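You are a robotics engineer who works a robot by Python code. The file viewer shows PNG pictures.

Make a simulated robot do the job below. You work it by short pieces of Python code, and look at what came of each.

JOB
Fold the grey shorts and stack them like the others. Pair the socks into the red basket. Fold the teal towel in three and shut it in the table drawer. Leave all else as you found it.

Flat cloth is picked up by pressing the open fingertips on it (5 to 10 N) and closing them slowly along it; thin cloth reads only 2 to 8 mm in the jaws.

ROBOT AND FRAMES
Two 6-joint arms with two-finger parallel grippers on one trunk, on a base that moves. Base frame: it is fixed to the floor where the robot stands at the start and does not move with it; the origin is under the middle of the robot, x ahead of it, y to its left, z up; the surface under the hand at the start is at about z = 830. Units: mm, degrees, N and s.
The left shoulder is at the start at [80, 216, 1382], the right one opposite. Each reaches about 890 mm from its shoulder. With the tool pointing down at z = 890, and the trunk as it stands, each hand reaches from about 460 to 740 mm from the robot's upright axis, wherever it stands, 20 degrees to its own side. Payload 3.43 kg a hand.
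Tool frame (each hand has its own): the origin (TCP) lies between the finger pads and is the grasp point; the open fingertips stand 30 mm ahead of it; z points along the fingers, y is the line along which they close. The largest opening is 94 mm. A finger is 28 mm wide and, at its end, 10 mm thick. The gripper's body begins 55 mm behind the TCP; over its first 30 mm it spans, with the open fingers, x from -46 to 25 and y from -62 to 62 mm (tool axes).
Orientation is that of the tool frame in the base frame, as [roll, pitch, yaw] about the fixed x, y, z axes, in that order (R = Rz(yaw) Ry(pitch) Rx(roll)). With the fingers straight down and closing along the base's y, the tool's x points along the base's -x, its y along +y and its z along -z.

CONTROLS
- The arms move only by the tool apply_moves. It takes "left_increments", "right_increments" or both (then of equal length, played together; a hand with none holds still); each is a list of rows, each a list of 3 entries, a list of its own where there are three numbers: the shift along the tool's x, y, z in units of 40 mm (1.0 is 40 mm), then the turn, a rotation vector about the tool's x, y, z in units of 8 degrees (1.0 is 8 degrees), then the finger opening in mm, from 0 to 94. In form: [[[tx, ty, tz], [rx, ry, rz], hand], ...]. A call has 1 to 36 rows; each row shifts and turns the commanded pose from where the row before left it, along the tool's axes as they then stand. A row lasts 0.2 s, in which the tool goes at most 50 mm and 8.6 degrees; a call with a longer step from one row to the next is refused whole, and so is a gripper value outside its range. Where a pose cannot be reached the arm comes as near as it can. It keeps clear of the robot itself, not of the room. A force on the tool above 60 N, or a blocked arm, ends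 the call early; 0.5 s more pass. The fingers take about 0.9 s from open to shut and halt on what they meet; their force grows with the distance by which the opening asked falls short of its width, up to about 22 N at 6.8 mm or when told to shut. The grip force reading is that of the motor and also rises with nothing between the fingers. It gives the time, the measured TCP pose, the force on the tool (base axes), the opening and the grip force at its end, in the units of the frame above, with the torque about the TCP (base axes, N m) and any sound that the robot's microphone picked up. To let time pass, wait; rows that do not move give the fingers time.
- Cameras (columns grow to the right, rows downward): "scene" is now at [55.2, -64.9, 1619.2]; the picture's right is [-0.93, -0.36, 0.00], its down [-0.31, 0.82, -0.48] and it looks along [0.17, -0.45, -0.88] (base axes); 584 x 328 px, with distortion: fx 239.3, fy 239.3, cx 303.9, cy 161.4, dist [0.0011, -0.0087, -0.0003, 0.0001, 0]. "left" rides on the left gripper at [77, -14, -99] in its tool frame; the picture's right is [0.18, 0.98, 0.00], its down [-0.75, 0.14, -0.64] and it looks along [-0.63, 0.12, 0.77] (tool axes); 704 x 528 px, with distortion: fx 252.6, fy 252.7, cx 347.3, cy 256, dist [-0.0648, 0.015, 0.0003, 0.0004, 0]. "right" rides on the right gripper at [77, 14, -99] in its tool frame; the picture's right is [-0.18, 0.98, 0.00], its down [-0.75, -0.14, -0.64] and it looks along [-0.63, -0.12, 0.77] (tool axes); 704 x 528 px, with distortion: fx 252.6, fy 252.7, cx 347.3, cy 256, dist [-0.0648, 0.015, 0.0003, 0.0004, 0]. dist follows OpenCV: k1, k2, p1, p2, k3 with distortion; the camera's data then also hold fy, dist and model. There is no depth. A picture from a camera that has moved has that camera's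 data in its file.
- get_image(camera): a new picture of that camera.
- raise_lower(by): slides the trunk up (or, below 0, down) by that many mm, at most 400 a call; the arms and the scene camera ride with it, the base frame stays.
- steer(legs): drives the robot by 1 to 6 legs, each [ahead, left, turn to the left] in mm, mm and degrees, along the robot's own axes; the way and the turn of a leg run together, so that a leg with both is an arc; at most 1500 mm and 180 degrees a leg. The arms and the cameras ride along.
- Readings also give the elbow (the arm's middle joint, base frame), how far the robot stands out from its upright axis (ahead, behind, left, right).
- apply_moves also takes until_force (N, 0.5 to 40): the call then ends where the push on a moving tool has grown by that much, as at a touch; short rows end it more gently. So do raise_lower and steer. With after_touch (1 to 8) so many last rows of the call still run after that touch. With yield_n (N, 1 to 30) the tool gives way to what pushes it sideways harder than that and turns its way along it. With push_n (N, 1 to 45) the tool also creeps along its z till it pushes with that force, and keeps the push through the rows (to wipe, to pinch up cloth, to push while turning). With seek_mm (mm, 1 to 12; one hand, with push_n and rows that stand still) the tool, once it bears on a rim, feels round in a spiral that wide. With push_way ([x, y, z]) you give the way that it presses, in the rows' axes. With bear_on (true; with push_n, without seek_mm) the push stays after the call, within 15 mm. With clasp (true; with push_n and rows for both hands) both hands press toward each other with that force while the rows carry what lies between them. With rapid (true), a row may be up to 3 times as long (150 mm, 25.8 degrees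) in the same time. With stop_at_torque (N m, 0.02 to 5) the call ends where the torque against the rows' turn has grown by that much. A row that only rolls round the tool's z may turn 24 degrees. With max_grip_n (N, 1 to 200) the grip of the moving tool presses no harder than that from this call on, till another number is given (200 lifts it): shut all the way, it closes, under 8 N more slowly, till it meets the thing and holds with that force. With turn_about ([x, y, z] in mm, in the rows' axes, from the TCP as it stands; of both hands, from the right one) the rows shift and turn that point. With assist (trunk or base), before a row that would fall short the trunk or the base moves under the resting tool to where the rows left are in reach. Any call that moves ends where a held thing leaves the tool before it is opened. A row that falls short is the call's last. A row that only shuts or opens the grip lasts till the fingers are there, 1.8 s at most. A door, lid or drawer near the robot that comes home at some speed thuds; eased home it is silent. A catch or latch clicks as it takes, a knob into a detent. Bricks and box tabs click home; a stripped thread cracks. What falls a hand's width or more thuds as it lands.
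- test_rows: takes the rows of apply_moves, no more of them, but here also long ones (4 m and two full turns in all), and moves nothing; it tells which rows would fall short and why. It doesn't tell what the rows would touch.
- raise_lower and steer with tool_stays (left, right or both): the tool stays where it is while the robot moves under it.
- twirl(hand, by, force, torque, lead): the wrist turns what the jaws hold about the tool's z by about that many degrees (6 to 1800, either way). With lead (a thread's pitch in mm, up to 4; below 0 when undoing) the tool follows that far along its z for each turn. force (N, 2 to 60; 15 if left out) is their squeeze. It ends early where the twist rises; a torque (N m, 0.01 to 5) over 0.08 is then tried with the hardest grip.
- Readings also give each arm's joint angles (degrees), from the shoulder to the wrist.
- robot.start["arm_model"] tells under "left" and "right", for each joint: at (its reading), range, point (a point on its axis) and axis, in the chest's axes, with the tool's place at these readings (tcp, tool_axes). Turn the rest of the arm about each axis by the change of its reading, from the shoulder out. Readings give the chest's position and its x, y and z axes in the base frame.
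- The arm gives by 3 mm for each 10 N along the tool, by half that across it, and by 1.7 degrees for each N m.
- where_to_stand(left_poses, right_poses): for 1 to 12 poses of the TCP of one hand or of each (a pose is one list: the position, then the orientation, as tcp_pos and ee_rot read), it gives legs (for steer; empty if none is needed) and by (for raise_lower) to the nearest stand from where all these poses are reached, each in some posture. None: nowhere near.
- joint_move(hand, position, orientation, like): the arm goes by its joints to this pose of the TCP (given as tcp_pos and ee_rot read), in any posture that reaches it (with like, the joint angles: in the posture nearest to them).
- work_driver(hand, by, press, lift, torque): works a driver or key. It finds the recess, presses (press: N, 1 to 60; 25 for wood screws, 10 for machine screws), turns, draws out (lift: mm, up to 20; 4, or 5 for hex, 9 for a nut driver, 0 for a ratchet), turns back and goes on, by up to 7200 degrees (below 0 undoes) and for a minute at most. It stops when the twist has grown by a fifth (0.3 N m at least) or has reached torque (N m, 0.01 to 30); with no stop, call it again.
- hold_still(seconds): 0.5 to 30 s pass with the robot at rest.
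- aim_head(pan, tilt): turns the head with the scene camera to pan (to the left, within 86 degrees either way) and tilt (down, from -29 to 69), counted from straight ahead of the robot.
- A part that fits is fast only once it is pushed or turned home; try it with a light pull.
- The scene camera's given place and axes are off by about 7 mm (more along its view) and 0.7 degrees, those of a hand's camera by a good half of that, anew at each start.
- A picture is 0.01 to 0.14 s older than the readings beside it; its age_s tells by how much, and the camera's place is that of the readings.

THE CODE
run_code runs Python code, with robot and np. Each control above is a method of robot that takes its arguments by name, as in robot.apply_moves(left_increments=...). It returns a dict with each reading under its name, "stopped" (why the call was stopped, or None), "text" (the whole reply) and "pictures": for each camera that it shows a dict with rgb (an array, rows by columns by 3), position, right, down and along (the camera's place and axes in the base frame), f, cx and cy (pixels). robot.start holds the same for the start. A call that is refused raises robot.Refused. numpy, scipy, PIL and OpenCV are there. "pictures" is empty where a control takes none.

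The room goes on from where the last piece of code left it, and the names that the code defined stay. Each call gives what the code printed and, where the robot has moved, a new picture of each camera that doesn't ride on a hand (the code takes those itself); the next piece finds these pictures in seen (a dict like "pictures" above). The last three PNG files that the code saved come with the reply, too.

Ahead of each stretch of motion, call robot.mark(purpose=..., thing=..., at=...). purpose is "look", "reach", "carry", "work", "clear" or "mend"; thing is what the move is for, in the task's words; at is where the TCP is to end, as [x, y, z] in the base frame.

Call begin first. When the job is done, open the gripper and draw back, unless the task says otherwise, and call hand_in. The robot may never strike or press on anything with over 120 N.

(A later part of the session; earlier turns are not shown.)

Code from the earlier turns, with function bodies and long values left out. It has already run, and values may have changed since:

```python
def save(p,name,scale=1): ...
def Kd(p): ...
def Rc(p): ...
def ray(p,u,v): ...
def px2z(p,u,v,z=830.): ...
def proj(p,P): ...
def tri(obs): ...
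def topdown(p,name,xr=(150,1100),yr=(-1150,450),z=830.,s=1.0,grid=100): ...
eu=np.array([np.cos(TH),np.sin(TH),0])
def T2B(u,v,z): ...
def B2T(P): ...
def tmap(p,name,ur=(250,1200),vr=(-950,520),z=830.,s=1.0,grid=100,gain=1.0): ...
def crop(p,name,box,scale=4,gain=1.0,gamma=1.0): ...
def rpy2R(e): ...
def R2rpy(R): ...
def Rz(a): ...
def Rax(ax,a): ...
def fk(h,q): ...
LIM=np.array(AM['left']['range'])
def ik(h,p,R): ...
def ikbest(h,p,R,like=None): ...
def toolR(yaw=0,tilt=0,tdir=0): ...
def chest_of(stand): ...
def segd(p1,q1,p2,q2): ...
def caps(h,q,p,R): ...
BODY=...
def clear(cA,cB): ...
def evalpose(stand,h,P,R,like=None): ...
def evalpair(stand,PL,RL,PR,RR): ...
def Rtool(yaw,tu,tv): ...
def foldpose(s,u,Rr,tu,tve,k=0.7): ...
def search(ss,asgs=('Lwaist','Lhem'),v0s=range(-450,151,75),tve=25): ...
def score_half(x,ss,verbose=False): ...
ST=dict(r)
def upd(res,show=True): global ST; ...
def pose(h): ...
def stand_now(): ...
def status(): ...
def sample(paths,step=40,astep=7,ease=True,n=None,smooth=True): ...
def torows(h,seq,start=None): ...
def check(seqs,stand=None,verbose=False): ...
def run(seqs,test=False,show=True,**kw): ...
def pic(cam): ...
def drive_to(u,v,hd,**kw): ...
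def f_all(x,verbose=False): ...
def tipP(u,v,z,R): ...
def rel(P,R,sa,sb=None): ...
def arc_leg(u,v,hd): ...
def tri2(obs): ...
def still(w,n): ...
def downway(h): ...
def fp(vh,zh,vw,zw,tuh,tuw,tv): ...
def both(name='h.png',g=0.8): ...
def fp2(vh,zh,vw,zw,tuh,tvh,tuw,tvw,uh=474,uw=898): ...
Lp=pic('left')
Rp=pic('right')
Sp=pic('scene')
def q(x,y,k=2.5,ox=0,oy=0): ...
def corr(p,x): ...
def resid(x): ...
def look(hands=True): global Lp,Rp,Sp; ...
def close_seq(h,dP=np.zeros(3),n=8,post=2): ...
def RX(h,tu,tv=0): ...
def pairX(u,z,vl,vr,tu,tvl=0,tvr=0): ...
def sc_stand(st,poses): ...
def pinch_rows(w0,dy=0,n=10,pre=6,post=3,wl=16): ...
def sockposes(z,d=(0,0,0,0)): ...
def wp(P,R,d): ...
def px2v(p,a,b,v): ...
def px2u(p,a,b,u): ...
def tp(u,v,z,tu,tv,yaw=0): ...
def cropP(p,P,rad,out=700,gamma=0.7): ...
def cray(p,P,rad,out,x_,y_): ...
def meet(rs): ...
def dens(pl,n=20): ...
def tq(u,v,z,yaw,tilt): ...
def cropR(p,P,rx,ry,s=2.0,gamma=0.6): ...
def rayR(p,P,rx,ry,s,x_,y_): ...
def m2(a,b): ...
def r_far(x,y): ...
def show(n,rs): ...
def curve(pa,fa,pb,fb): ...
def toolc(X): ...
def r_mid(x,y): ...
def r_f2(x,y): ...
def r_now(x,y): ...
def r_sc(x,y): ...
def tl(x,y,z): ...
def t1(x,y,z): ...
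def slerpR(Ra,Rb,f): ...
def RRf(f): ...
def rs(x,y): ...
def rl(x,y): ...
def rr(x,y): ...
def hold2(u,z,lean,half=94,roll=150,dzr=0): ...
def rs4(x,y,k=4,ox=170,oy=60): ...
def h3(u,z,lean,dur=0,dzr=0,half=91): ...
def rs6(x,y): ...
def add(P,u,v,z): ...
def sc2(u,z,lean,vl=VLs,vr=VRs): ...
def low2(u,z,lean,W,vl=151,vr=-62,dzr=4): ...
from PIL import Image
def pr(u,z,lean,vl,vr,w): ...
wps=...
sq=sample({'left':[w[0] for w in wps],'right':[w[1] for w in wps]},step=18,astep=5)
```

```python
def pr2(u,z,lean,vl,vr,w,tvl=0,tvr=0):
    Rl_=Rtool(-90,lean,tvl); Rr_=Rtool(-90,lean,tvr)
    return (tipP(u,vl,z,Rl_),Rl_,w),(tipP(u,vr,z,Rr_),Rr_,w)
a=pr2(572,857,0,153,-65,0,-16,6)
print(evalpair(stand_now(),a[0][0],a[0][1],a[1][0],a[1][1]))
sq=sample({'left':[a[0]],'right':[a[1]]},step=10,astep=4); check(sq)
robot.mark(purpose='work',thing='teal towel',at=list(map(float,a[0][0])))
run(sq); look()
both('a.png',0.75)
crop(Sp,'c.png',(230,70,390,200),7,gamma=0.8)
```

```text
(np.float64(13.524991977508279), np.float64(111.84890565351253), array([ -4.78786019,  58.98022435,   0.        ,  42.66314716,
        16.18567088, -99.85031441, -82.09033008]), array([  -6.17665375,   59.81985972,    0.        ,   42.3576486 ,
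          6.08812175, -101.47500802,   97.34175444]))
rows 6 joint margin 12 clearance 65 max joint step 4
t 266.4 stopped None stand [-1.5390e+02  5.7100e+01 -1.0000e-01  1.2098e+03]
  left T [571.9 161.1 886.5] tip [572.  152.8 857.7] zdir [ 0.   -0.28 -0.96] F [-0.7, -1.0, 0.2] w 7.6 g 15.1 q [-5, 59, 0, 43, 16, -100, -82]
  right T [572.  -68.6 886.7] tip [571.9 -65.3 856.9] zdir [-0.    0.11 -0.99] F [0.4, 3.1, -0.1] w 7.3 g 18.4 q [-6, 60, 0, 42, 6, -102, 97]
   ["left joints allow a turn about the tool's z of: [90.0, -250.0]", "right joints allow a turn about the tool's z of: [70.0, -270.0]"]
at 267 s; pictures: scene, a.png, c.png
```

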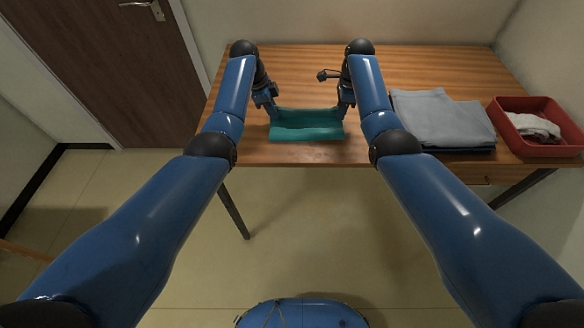

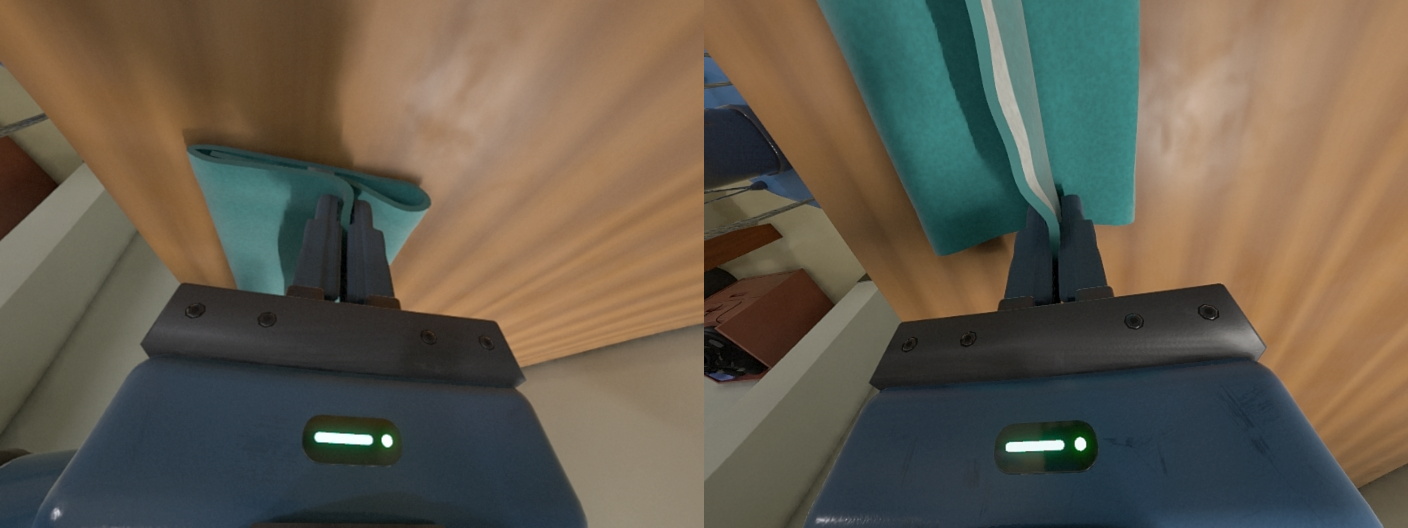

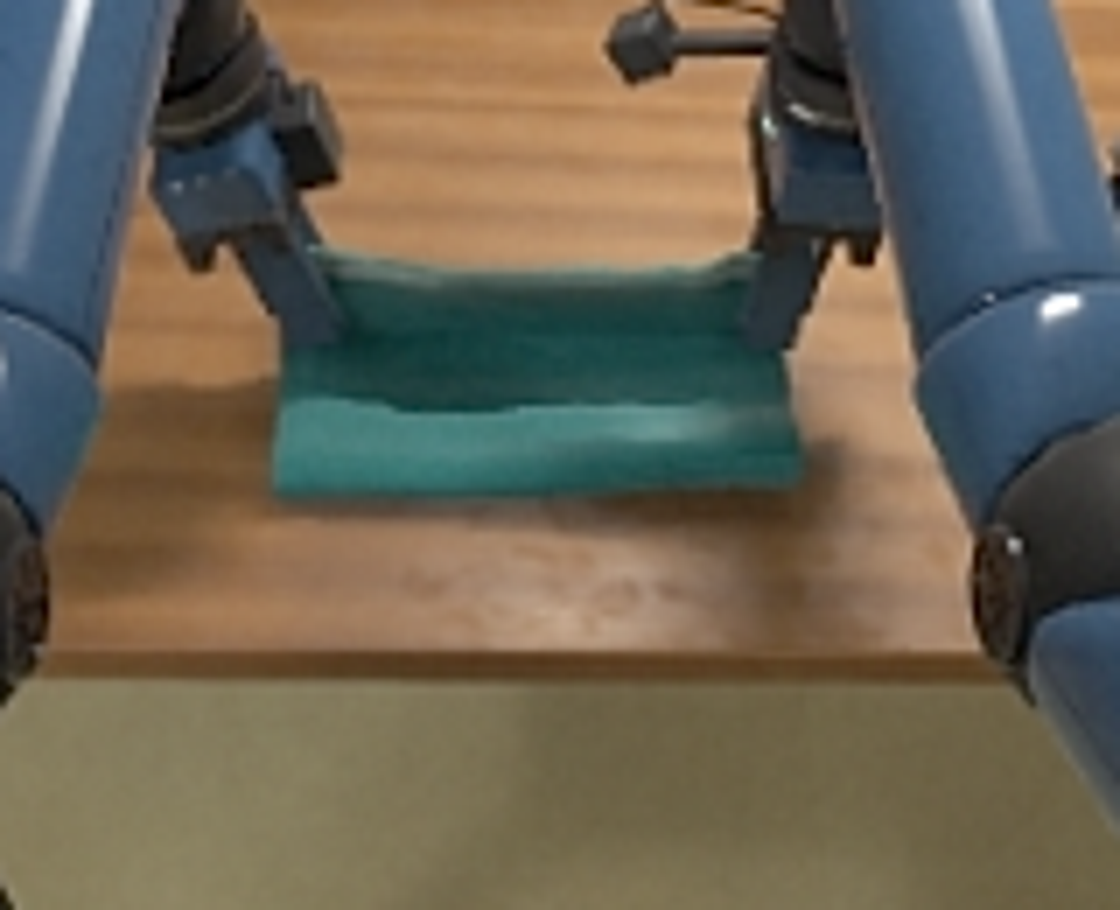

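```python
wps=[pr2(575,857,0,153,-65,14,-16,6),pr2(594,859,5,151,-64,42,-12,5),pr2(625,863,14,149,-63,70,-6,3),pr2(640,872,18,149,-63,72,-3,1),pr2(628,925,24,149,-63,72,0,0)]
sq=sample({'left':[w[0] for w in wps],'right':[w[1] for w in wps]},step=14,astep=4)
P0={h:pose(h) for h in sq}
for h in sq: sq[h]=[(P0[h][0],P0[h][1],12.)]+[(p,r,max(w,14.)) for p,r,w in sq[h]]
check(sq)
for p,r,w in sq['left']: print(B2T(p+30*r[:,2]-r[:,1]*w/2).round(0),round(w))
run(sq,test=True)
```

```text
rows 13 joint margin 14 clearance 60 max joint step 5
[566. 153. 858.] 12
[567. 153. 857.] 14
[569. 153. 857.] 26
[573. 151. 857.] 42
[579. 149. 856.] 52
[585. 149. 855.] 62
[593. 148. 855.] 70
[605. 148. 860.] 72
[606. 148. 868.] 72
[606. 148. 878.] 72
[604. 149. 890.] 72
[599. 149. 903.] 72
[595. 149. 910.] 72
every row is in reach
at 267 s; pictures: scene
```

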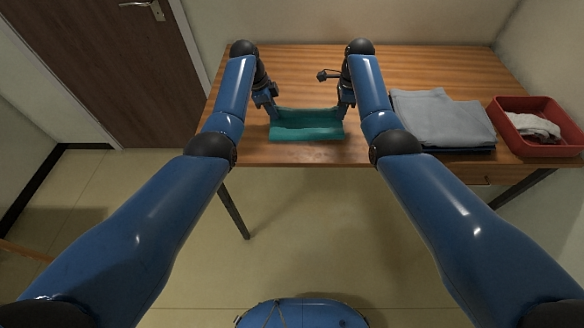

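```python
robot.mark(purpose='clear',thing='teal towel',at=list(map(float,wps[-1][0][0])))
run(sq); look()
both('a.png',0.75)
tmap(Sp,'c.png',(380,720),(-160,240),845,2.5,50)
```

```text
t 269.8 stopped None stand [-1.5410e+02  5.7100e+01 -1.0000e-01  1.2098e+03]
  left T [616.  148.4 952. ] tip [628.1 148.4 924.6] zdir [ 0.4  -0.   -0.91] F [2.0, 1.7, -0.9] w 70.3 g 0.0 q [-11, 55, 0, 61, -4, -93, -80]
  right T [615.  -62.5 952.5] tip [627.3 -62.7 925.1] zdir [ 0.41 -0.   -0.91] F [0.4, 1.0, -1.2] w 70.0 g 0.0 q [-9, 54, 0, 64, -4, -94, 98]
   ["left joints allow a turn about the tool's z of: [90.0, -250.0]", "right joints allow a turn about the tool's z of: [70.0, -270.0]"]
at 270 s; pictures: scene, a.png, c.png
```

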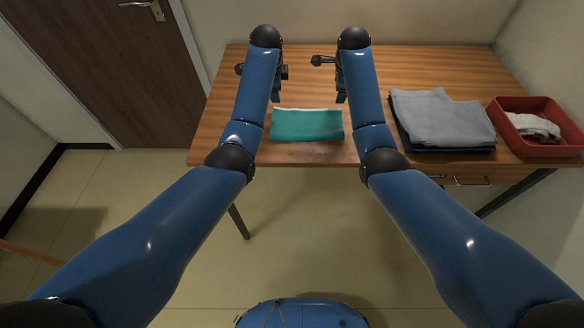

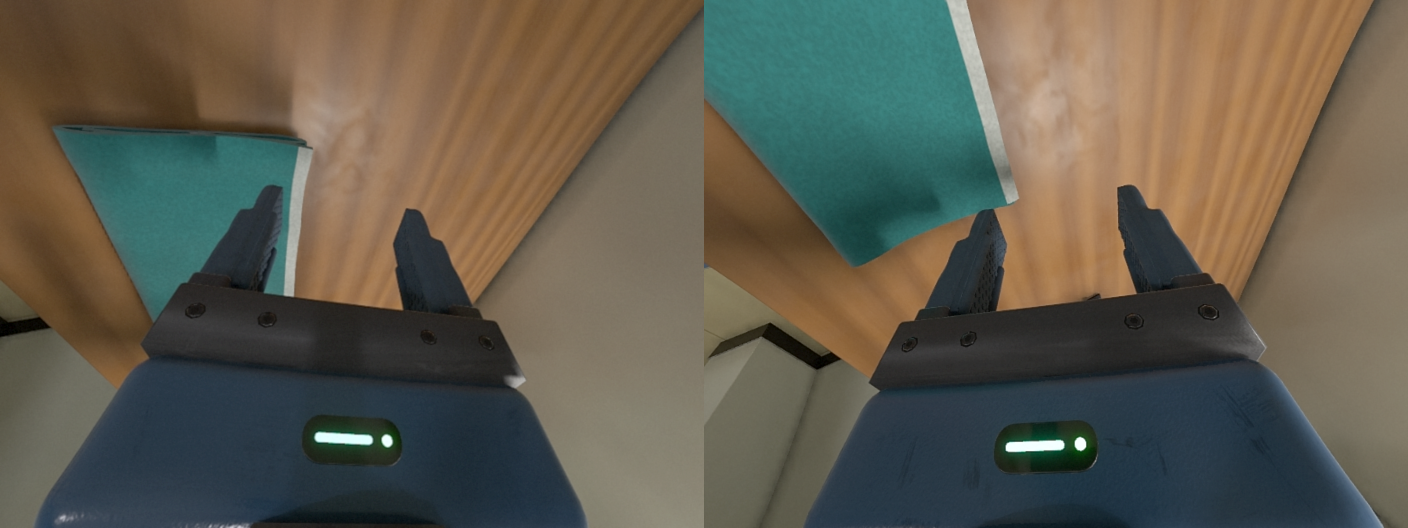

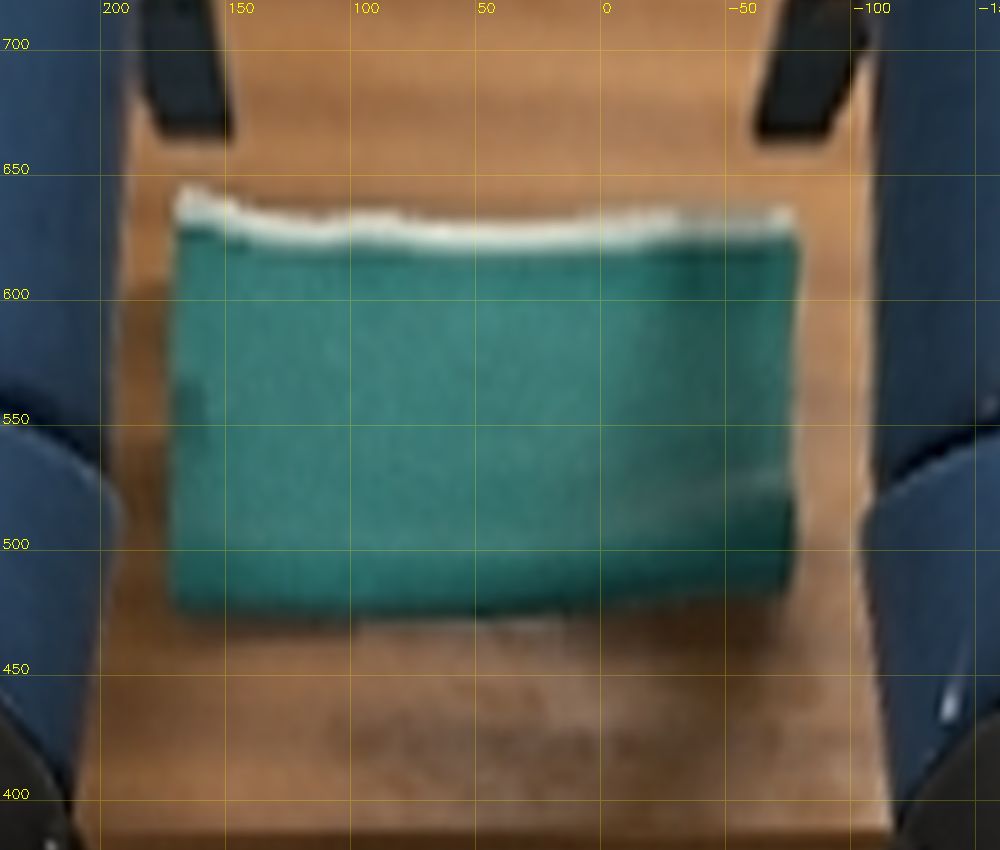

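```python
crop(Lp,'a.png',(40,90,340,220),4,gamma=0.7)
crop(Rp,'b.png',(60,120,340,290),4,gamma=0.7)
crop(Sp,'c.png',(390,150,560,205),7,gamma=0.7)
print(ST['text'][:2500] if isinstance(ST,dict) and 'text' in ST else type(ST))
```

```text
t: 269.8
left_tcp_pos: [624.1, -109.5, 952.0]
left_ee_rot: [156.2, -0.1, 66.0]
left_wrist_force: [2.0, 1.7, -0.9]
left_torque: [-0.26, 0.44, -0.1]
left_gripper_width: 70.3
left_finger_force: 0.0
left_joint angles: [-11.4, 55.1, 0.0, 61.1, -4.5, -92.8, -80.2]
left_elbow: [302.0, 97.0, 1033.0]
right_tcp_pos: [539.1, -302.6, 952.5]
right_ee_rot: [155.8, 0.3, 66.6]
right_wrist_force: [0.4, 1.0, -1.2]
right_torque: [-0.14, -0.03, -0.17]
right_gripper_width: 70.0
right_finger_force: 0.0
right_joint angles: [-9.2, 53.9, 0.0, 63.6, -4.0, -93.6, 97.9]
right_elbow: [173.0, -194.0, 1026.0]
left joints allow a turn about the tool's z of: [90.0, -250.0]
right joints allow a turn about the tool's z of: [70.0, -270.0]
trunk travel left (down, up): [-542.0, 298.0]
robot x, y, heading: [-114.4, 113.7, -23.7]
stands out: [820.0, 410.0, 380.0, 380.0]
chest position: [-118.6, 113.8, 1209.8]
chest axes: [[0.9165, -0.4001, -0.0002], [0.4001, 0.9165, 0.0001], [0.0002, -0.0002, 1.0]]
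head pan, tilt: [0.0, 53.9]
at 270 s; pictures: a.png, b.png, c.png
```

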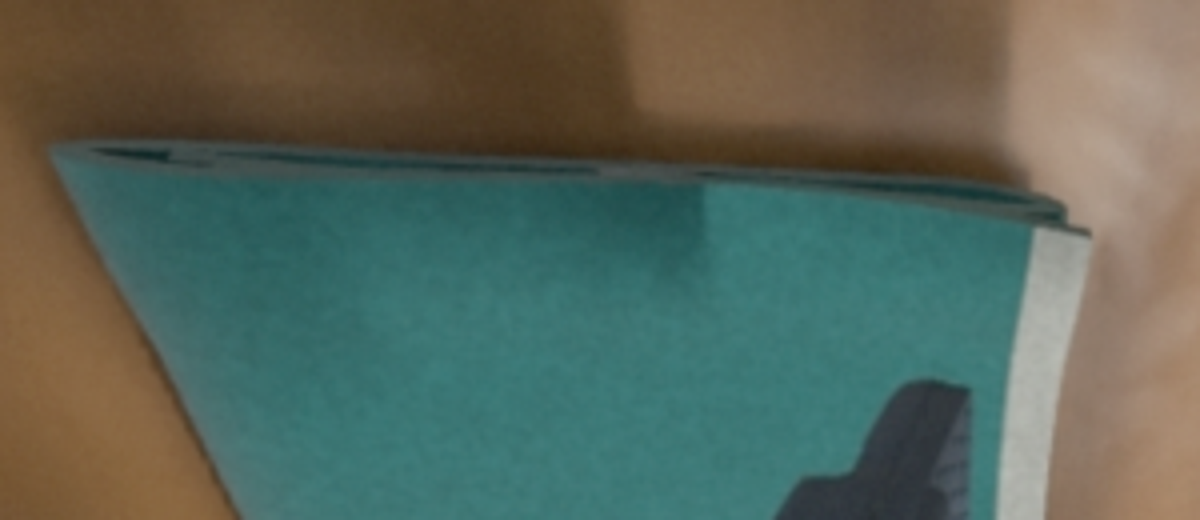

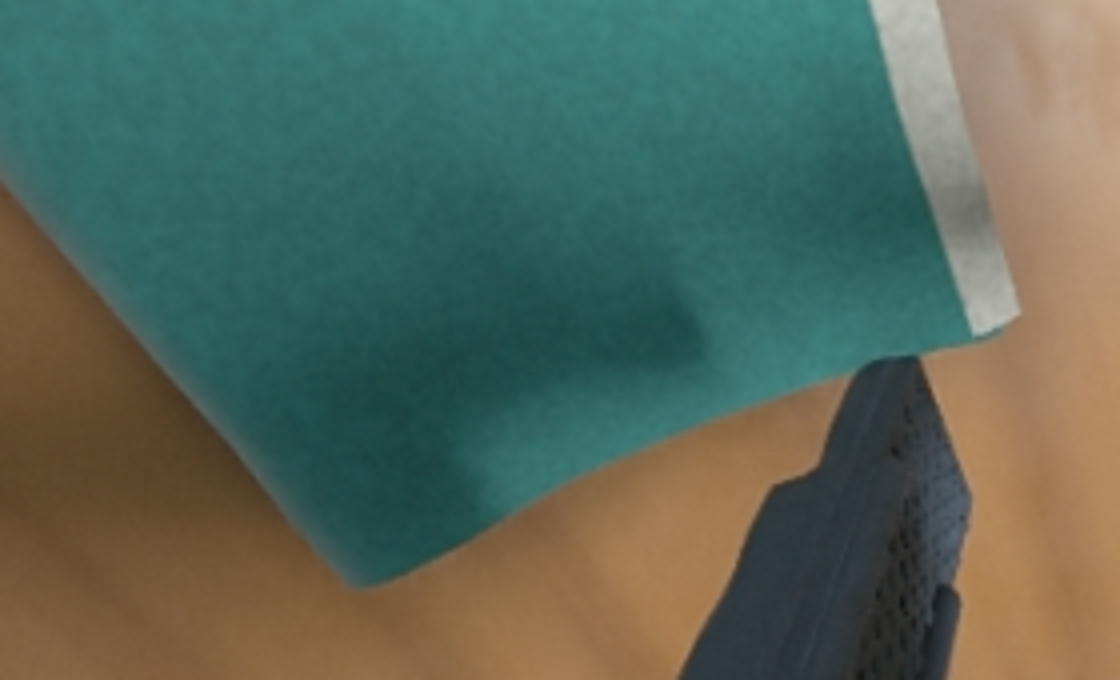

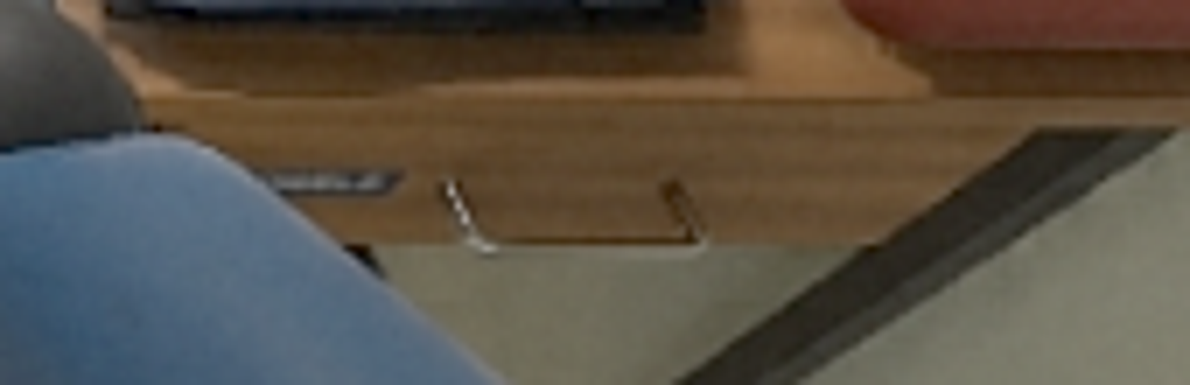

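```python
def Rh(lean,al): return Rz(-al)@Rtool(-90,lean,0)
S0=stand_now()
PLn,RLn=pose('left')
for lean in (70,80,90):
  for al in (0,12,25):
    o=[]
    for u in (362,300,200,100,50):
        m,c,ql,qr=evalpair(S0,PLn,RLn,T2B(u,-510,753),Rh(lean,al))
        q_,m_,cr=evalpose(S0,'right',T2B(u,-510,753),Rh(lean,al))
        o.append((round(m_),round(clear(cr[1:],BODY))))
    print(lean,al,o,q_.round(0))
print(BODY)
# handle from the scene picture at z=753
for x,y in ((490,246),(700,243),(447,182),(668,182)):
    print(B2T(px2z(Sp,390+x/7,150+y/7,753)).round(0) if False else '',end='')
```

```text
70 0 [(52, 136), (44, 109), (30, 79), (14, 69), (6, 72)] [ 101.    0.    0.   92.   70. -101.   -2.]
70 12 [(56, 109), (48, 80), (33, 47), (15, 38), (6, 43)] [101.  -6.   0.  99.  70. -90.   3.]
70 25 [(58, 89), (51, 58), (37, 17), (17, 6), (7, 13)] [100. -13.   0. 105.  69. -77.   7.]
80 0 [(51, 137), (43, 110), (29, 81), (13, 73), (5, 77)] [ 102.    1.    0.   84.   79. -101.   -6.]
80 12 [(55, 108), (47, 79), (31, 47), (13, 40), (4, 46)] [103.  -5.   0.  92.  80. -91.  -4.]
80 25 [(61, 86), (53, 54), (36, 16), (15, 7), (5, 15)] [102. -12.   0.  98.  81. -77.  -2.]
90 0 [(50, 146), (43, 118), (28, 88), (12, 81), (4, 84)] [ 103.    3.    0.   76.   87. -103.  -11.]
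90 12 [(55, 114), (47, 85), (31, 53), (12, 46), (3, 52)] [104.  -4.   0.  84.  90. -92. -10.]
90 25 [(20, 92), (53, 59), (36, 21), (15, 13), (4, 20)] [103. -11.   0.  91.  92. -78. -11.]
[(array([ 20., -60.,   0.]), array([  20.,  -60., -260.]), 105), (array([20., 60.,  0.]), array([  20.,   60., -260.]), 105), (array([0., 0., 0.]), array([   0.,    0., -900.]), 110)]
at 270 s; pictures: none, as the robot has not moved
```

```python
wp=[(T2B(470,-170,975),Rh(40,3),64),(T2B(320,-370,900),Rh(66,5),56),(T2B(275,-480,800),Rh(78,4),50),(T2B(290,-508,768),Rh(80,3),50)]
sq=sample({'right':wp},step=42,astep=7)
w=check(sq,verbose=True)
if w[0]>5 and w[1]>20:
    robot.mark(purpose='reach',thing='table drawer',at=list(map(float,wp[-1][0])))
    run(sq); look()
    Image.fromarray(Rp['rgb']).resize((1408,1056),Image.BICUBIC).save('a.png')
    crop(Sp,'c.png',(390,140,584,260),6,gamma=0.7)
```

```text
0 {'left': 22, 'right': 19} 69 [-11, 55, 0, 61, -5, -93, -80] [-9, 50, 0, 72, -4, -96, 97]
1 {'left': 22, 'right': 15} 93 [-11, 55, 0, 61, -5, -93, -80] [-7, 44, 0, 85, -4, -100, 96]
2 {'left': 22, 'right': 12} 127 [-11, 55, 0, 61, -5, -93, -80] [-5, 38, 0, 97, -4, -103, 95]
3 {'left': 22, 'right': 11} 160 [-11, 55, 0, 61, -5, -93, -80] [-3, 32, 0, 108, -3, -104, 93]
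4 {'left': 22, 'right': 12} 150 [-11, 55, 0, 61, -5, -93, -80] [0, 27, 0, 116, -2, -103, 92]
5 {'left': 22, 'right': 14} 134 [-11, 55, 0, 61, -5, -93, -80] [4, 21, 0, 123, 1, -101, 89]
6 {'left': 22, 'right': 18} 117 [-11, 55, 0, 61, -5, -93, -80] [10, 15, 0, 129, 4, -96, 86]
7 {'left': 22, 'right': 14} 97 [-11, 55, 0, 61, -5, -93, -80] [16, 9, 0, 133, 10, -90, 82]
8 {'left': 22, 'right': 13} 78 [-11, 55, 0, 61, -5, -93, -80] [24, 3, 0, 134, 16, -83, 77]
9 {'left': 22, 'right': 14} 59 [-11, 55, 0, 61, -5, -93, -80] [32, -2, 0, 133, 24, -75, 69]
10 {'left': 22, 'right': 17} 45 [-11, 55, 0, 61, -5, -93, -80] [40, -6, 0, 130, 34, -69, 60]
11 {'left': 22, 'right': 21} 38 [-11, 55, 0, 61, -5, -93, -80] [47, -7, 0, 126, 43, -65, 50]
12 {'left': 22, 'right': 28} 37 [-11, 55, 0, 61, -5, -93, -80] [54, -7, 0, 119, 53, -63, 38]
13 {'left': 22, 'right': 36} 43 [-11, 55, 0, 61, -5, -93, -80] [60, -6, 0, 111, 63, -63, 27]
14 {'left': 22, 'right': 44} 58 [-11, 55, 0, 61, -5, -93, -80] [63, -3, 0, 101, 71, -62, 16]
15 {'left': 22, 'right': 43} 80 [-11, 55, 0, 61, -5, -93, -80] [64, 1, 0, 91, 77, -62, 8]
16 {'left': 22, 'right': 43} 94 [-11, 55, 0, 61, -5, -93, -80] [64, 4, 0, 85, 80, -61, 3]
rows 17 joint margin 11 clearance 37 max joint step 13
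t 273.7 stopped None stand [-1.5410e+02  5.7100e+01 -1.0000e-01  1.2098e+03]
  left T [615.9 148.6 952. ] tip [628.  148.6 924.5] zdir [ 0.4  -0.   -0.92] F [1.3, 0.6, 0.1] w 70.3 g 0.1 q [-11, 55, 0, 61, -4, -93, -80]
  right T [ 289.1 -507.7  768.9] tip [ 318.6 -509.3  763.7] zdir [ 0.98 -0.05 -0.17] F [0.3, 2.1, 2.1] w 50.1 g 0.1 q [64, 3, 0, 85, 80, -61, 4]
   ["right joints allow a turn about the tool's z of: [160.0, -170.0]"]
at 274 s; pictures: scene, a.png, c.png
```

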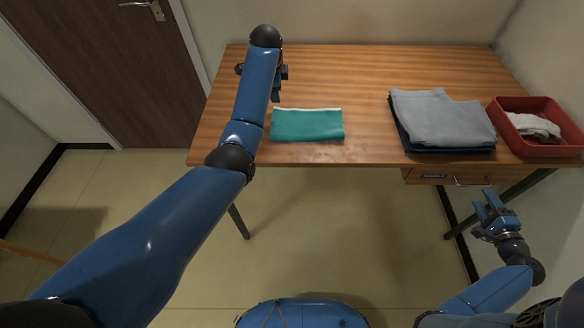

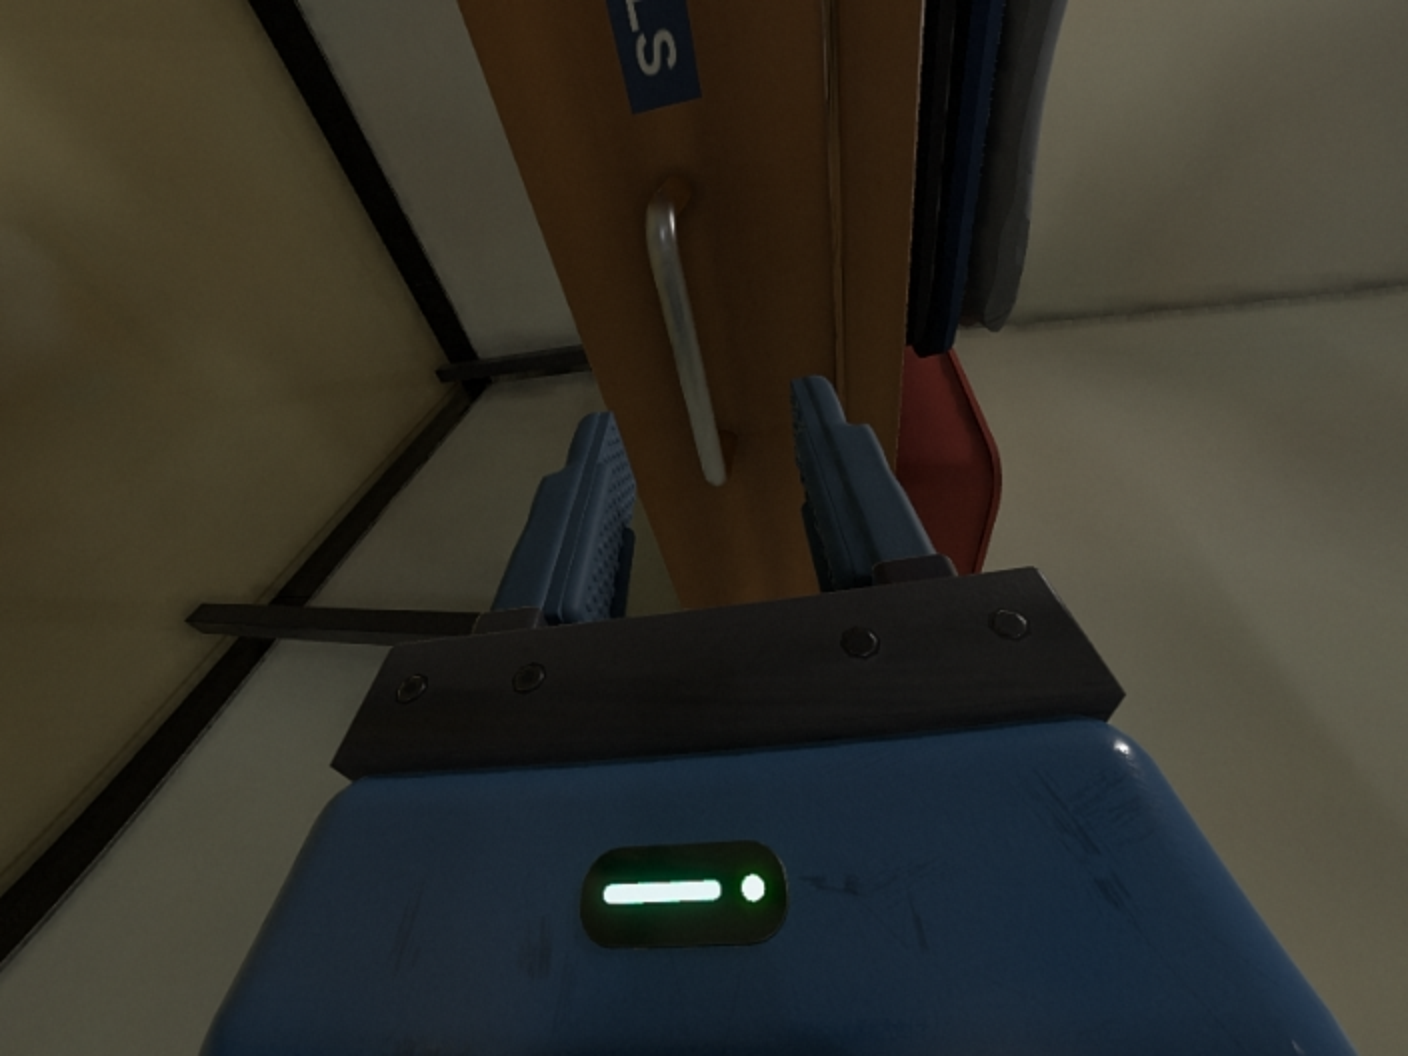

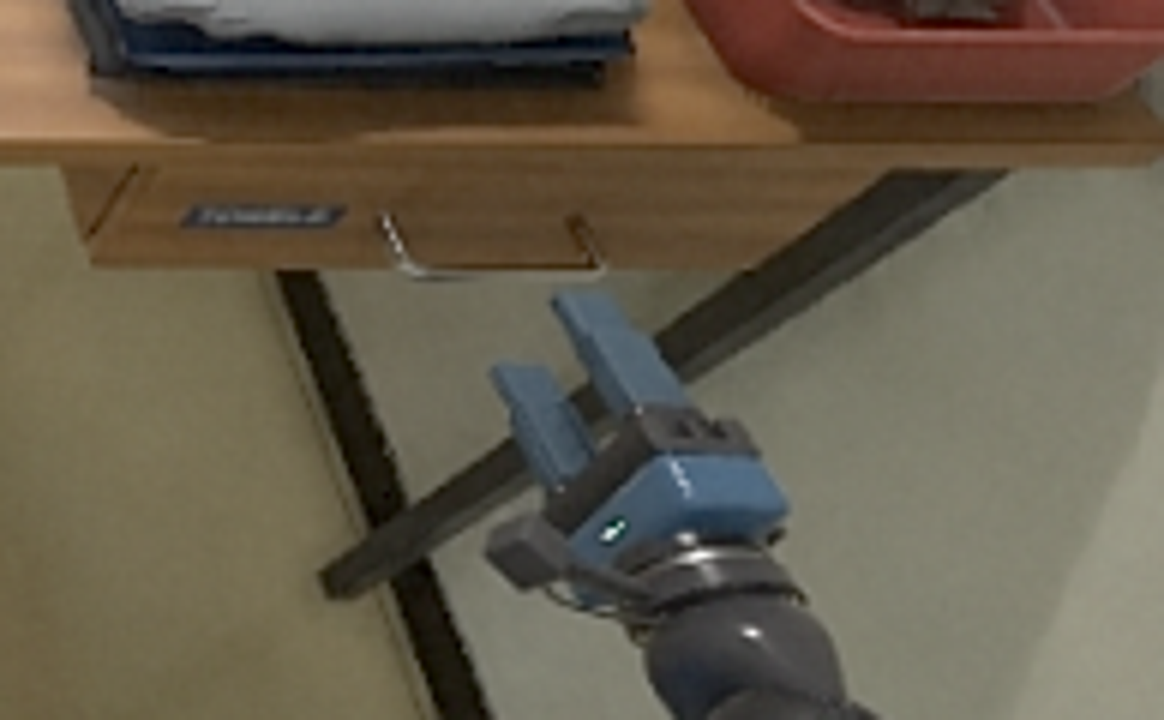

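```python
def rs(x,y): return np.array(Sp['position'],float),ray(Sp,x,y)
def sc_(x,y): return rs(390+x/6-0.42,140+y/6-0.42)
def hr(x,y): return rr(x/2-0.25,y/2-0.25)
show('left foot',[sc_(384,216),hr(675,193)])
show('right foot',[sc_(574,216),hr(726,441)])
show('left corner',[sc_(412,272),hr(662,215)])
show('right corner',[sc_(600,270),hr(715,478)])
show('label bottom right',[sc_(332,227),hr(633,113)])
show('label top right',[sc_(347,206),hr(701,97)])
for nm,(x,y) in dict(front_bottom=(560,275),front_top=(829,200),table_under=(843,200),table_top=(913,200)).items():
    o,d=hr(x,y); o=B2T(o); d=B2T(d)
    print(nm,[(o+d*(u-o[0])/d[0]).round(0) for u in (397,405,413)])
o,d=hr(690,350); o=B2T(o); d=B2T(d); print([(o+d*(u-o[0])/d[0]).round(0) for u in (355,365,375)])
```

```text
left foot [ 403.6 -460.   750.9] 1.7
right foot [ 401.9 -569.5  752.4] 2.4
left corner [ 363.9 -458.6  755.2] 1.3
right corner [ 366.  -565.3  753.3] 0.5
label bottom right [ 401.8 -433.6  742.4] 1.9
label top right [ 401.9 -432.7  765.1] 3.2
front_bottom [array([ 397., -481.,  700.]), array([ 405., -483.,  696.]), array([ 413., -485.,  692.])]
front_top [array([ 397., -471.,  806.]), array([ 405., -473.,  806.]), array([ 413., -475.,  806.])]
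table_under [array([ 397., -472.,  810.]), array([ 405., -473.,  811.]), array([ 413., -475.,  811.])]
table_top [array([ 397., -475.,  833.]), array([ 405., -477.,  834.]), array([ 413., -479.,  836.])]
[array([ 355., -500.,  758.]), array([ 365., -505.,  755.]), array([ 375., -509.,  752.])]
at 274 s; pictures: none, as the robot has not moved
```

```python
Pg=T2B(360,-513,753); Rg=Rh(82,3)
sq=sample({'right':[(Pg,Rg,36)]},step=22)
sq['right']+=[(Pg,Rg,0.)]*2
robot.mark(purpose='reach',thing='table drawer',at=list(map(float,Pg)))
run(sq); look()
crop(Rp,'a.png',(200,60,520,340),3,gamma=0.6)
```

```text
t 275.9 stopped None stand [-1.5400e+02  5.6700e+01 -1.0000e-01  1.2098e+03]
  left T [615.9 148.4 952.1] tip [628.  148.3 924.6] zdir [ 0.4  -0.   -0.92] F [0.6, 0.4, 0.5] w 70.3 g 0.1 q [-11, 55, 0, 61, -4, -93, -80]
  right T [ 359.4 -513.   751.4] tip [ 389.  -514.4  747. ] zdir [ 0.99 -0.05 -0.15] F [-1.3, 3.4, 0.9] w 14.0 g 22.4 q [56, 11, 0, 71, 85, -53, -3]
   ["right joints allow a turn about the tool's z of: [170.0, -160.0]"]
at 276 s; pictures: scene, a.png
```

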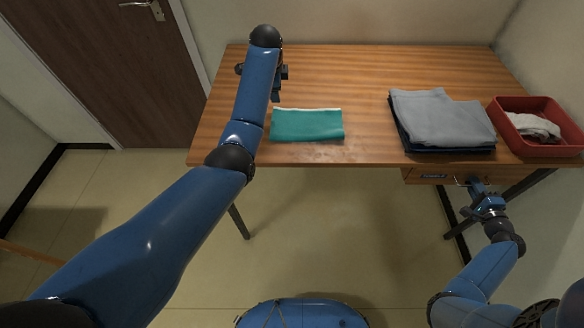

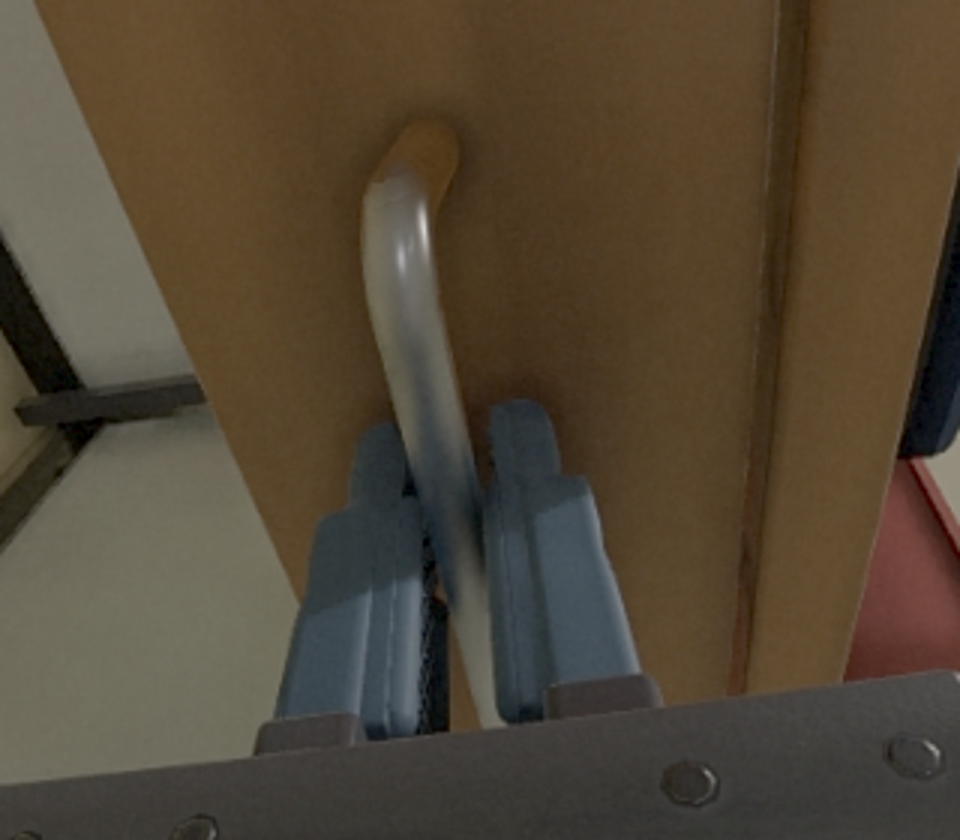

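```python
P,R=pose('right'); d=R.T@(-eu)
steps=[4,8,12,16,18,18,18,18,18,18,18,16,12,6]
rows=[[list(map(float,d*s/40)),[0,0,0],0.] for s in steps]
robot.mark(purpose='work',thing='table drawer',at=list(map(float,P-eu*sum(steps))))
res=upd(robot.apply_moves(right_increments=rows,yield_n=10),False); status(); print(res['text'][:400]); look()
crop(Rp,'a.png',(0,0,704,528),1.6,gamma=0.6)
crop(Sp,'c.png',(370,130,584,290),5,gamma=0.7)
```

```text
t 279.1 stopped None stand [-1.5300e+02  5.6800e+01 -1.0000e-01  1.2099e+03]
  left T [616.7 148.5 951.4] tip [628.8 148.5 923.9] zdir [ 0.4  -0.   -0.92] F [0.9, 1.0, -1.0] w 70.3 g 0.1 q [-11, 55, 0, 61, -4, -93, -80]
  right T [ 164.2 -513.2  751.9] tip [ 193.8 -514.5  747.7] zdir [ 0.99 -0.04 -0.14] F [8.0, -6.2, -1.7] w 9.8 g 21.7 q [84, 0, 0, 85, 83, -81, -5]
   ["right joints allow a turn about the tool's z of: [170.0, -160.0]"]
t: 279.1
left_tcp_pos: [624.8, -109.7, 951.4]
left_ee_rot: [156.3, -0.1, 66.0]
left_wrist_force: [0.9, 1.0, -1.0]
left_torque: [-0.03, 0.44, -0.05]
left_gripper_width: 70.3
left_finger_force: 0.1
left_joint angles: [-11.4, 55.1, 0.0, 61.1, -4.5, -92.9, -80.2]
left_elbow: [302.0, 97.0, 1033.0]
right_tcp_pos: [-54.1, -536.1, 751.9]
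right_ee_rot: [98.1, 0.5, 64.0]
right_wrist_force: [8.0, -6.2, -1.7]
at 279 s; pictures: scene, a.png, c.png
```

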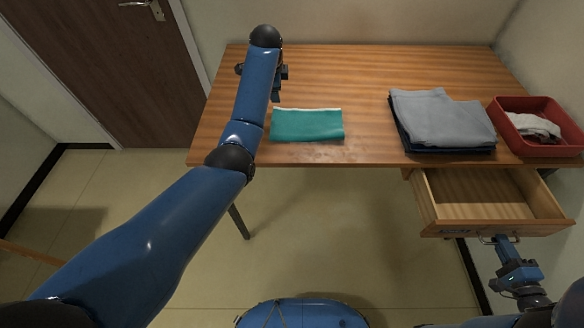

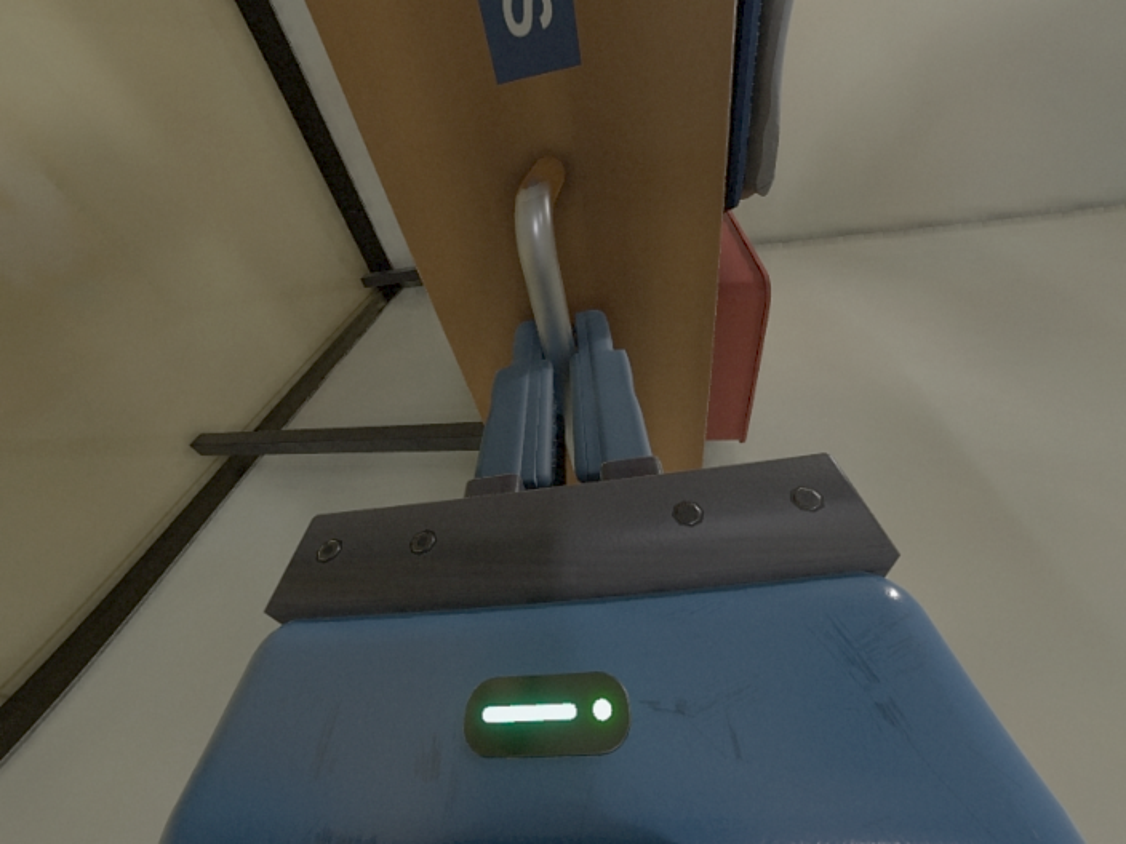

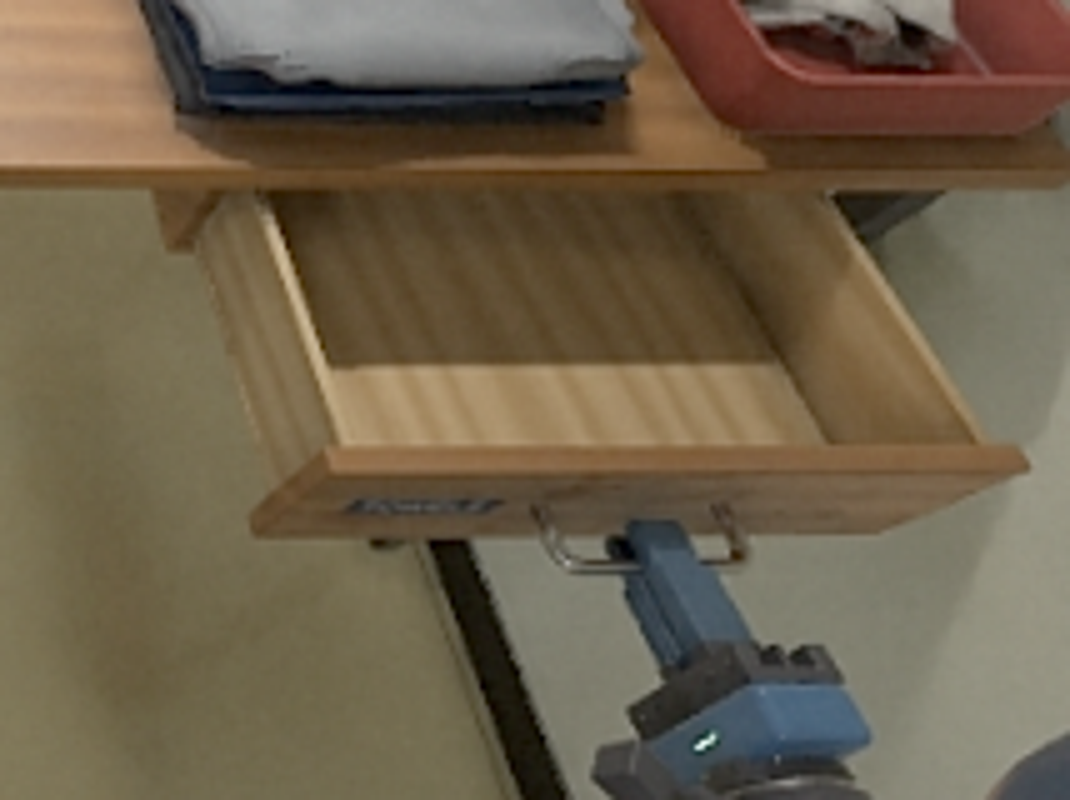

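```python
P,R=pose('right'); d=R.T@(-eu)
steps=[5,9,12,12,12,10,5]
rows=[[list(map(float,d*s/40)),[0,0,0],0.] for s in steps]
robot.mark(purpose='work',thing='table drawer',at=list(map(float,P-eu*sum(steps))))
res=upd(robot.apply_moves(right_increments=rows,yield_n=10),False); status(); print([l for l in res['text'].split('\n') if 'sound' in l or 'stop' in l]); look()
crop(Rp,'a.png',(200,60,520,340),3,gamma=0.6)
crop(Sp,'c.png',(370,130,584,310),5,gamma=0.7)
```

```text
t 280.9 stopped None stand [-1.5290e+02  5.6400e+01 -1.0000e-01  1.2098e+03]
  left T [616.8 148.3 951.3] tip [628.9 148.2 923.8] zdir [ 0.4  -0.   -0.92] F [0.9, 1.0, -0.9] w 70.3 g 0.0 q [-11, 55, 0, 61, -4, -93, -80]
  right T [  99.4 -513.2  751.8] tip [ 129.1 -514.6  747.6] zdir [ 0.99 -0.04 -0.14] F [7.5, -6.6, 0.2] w 9.8 g 22.5 q [95, -1, 0, 85, 82, -92, -6]
   ["right joints allow a turn about the tool's z of: [170.0, -160.0]"]
[]
at 281 s; pictures: scene, a.png, c.png
```

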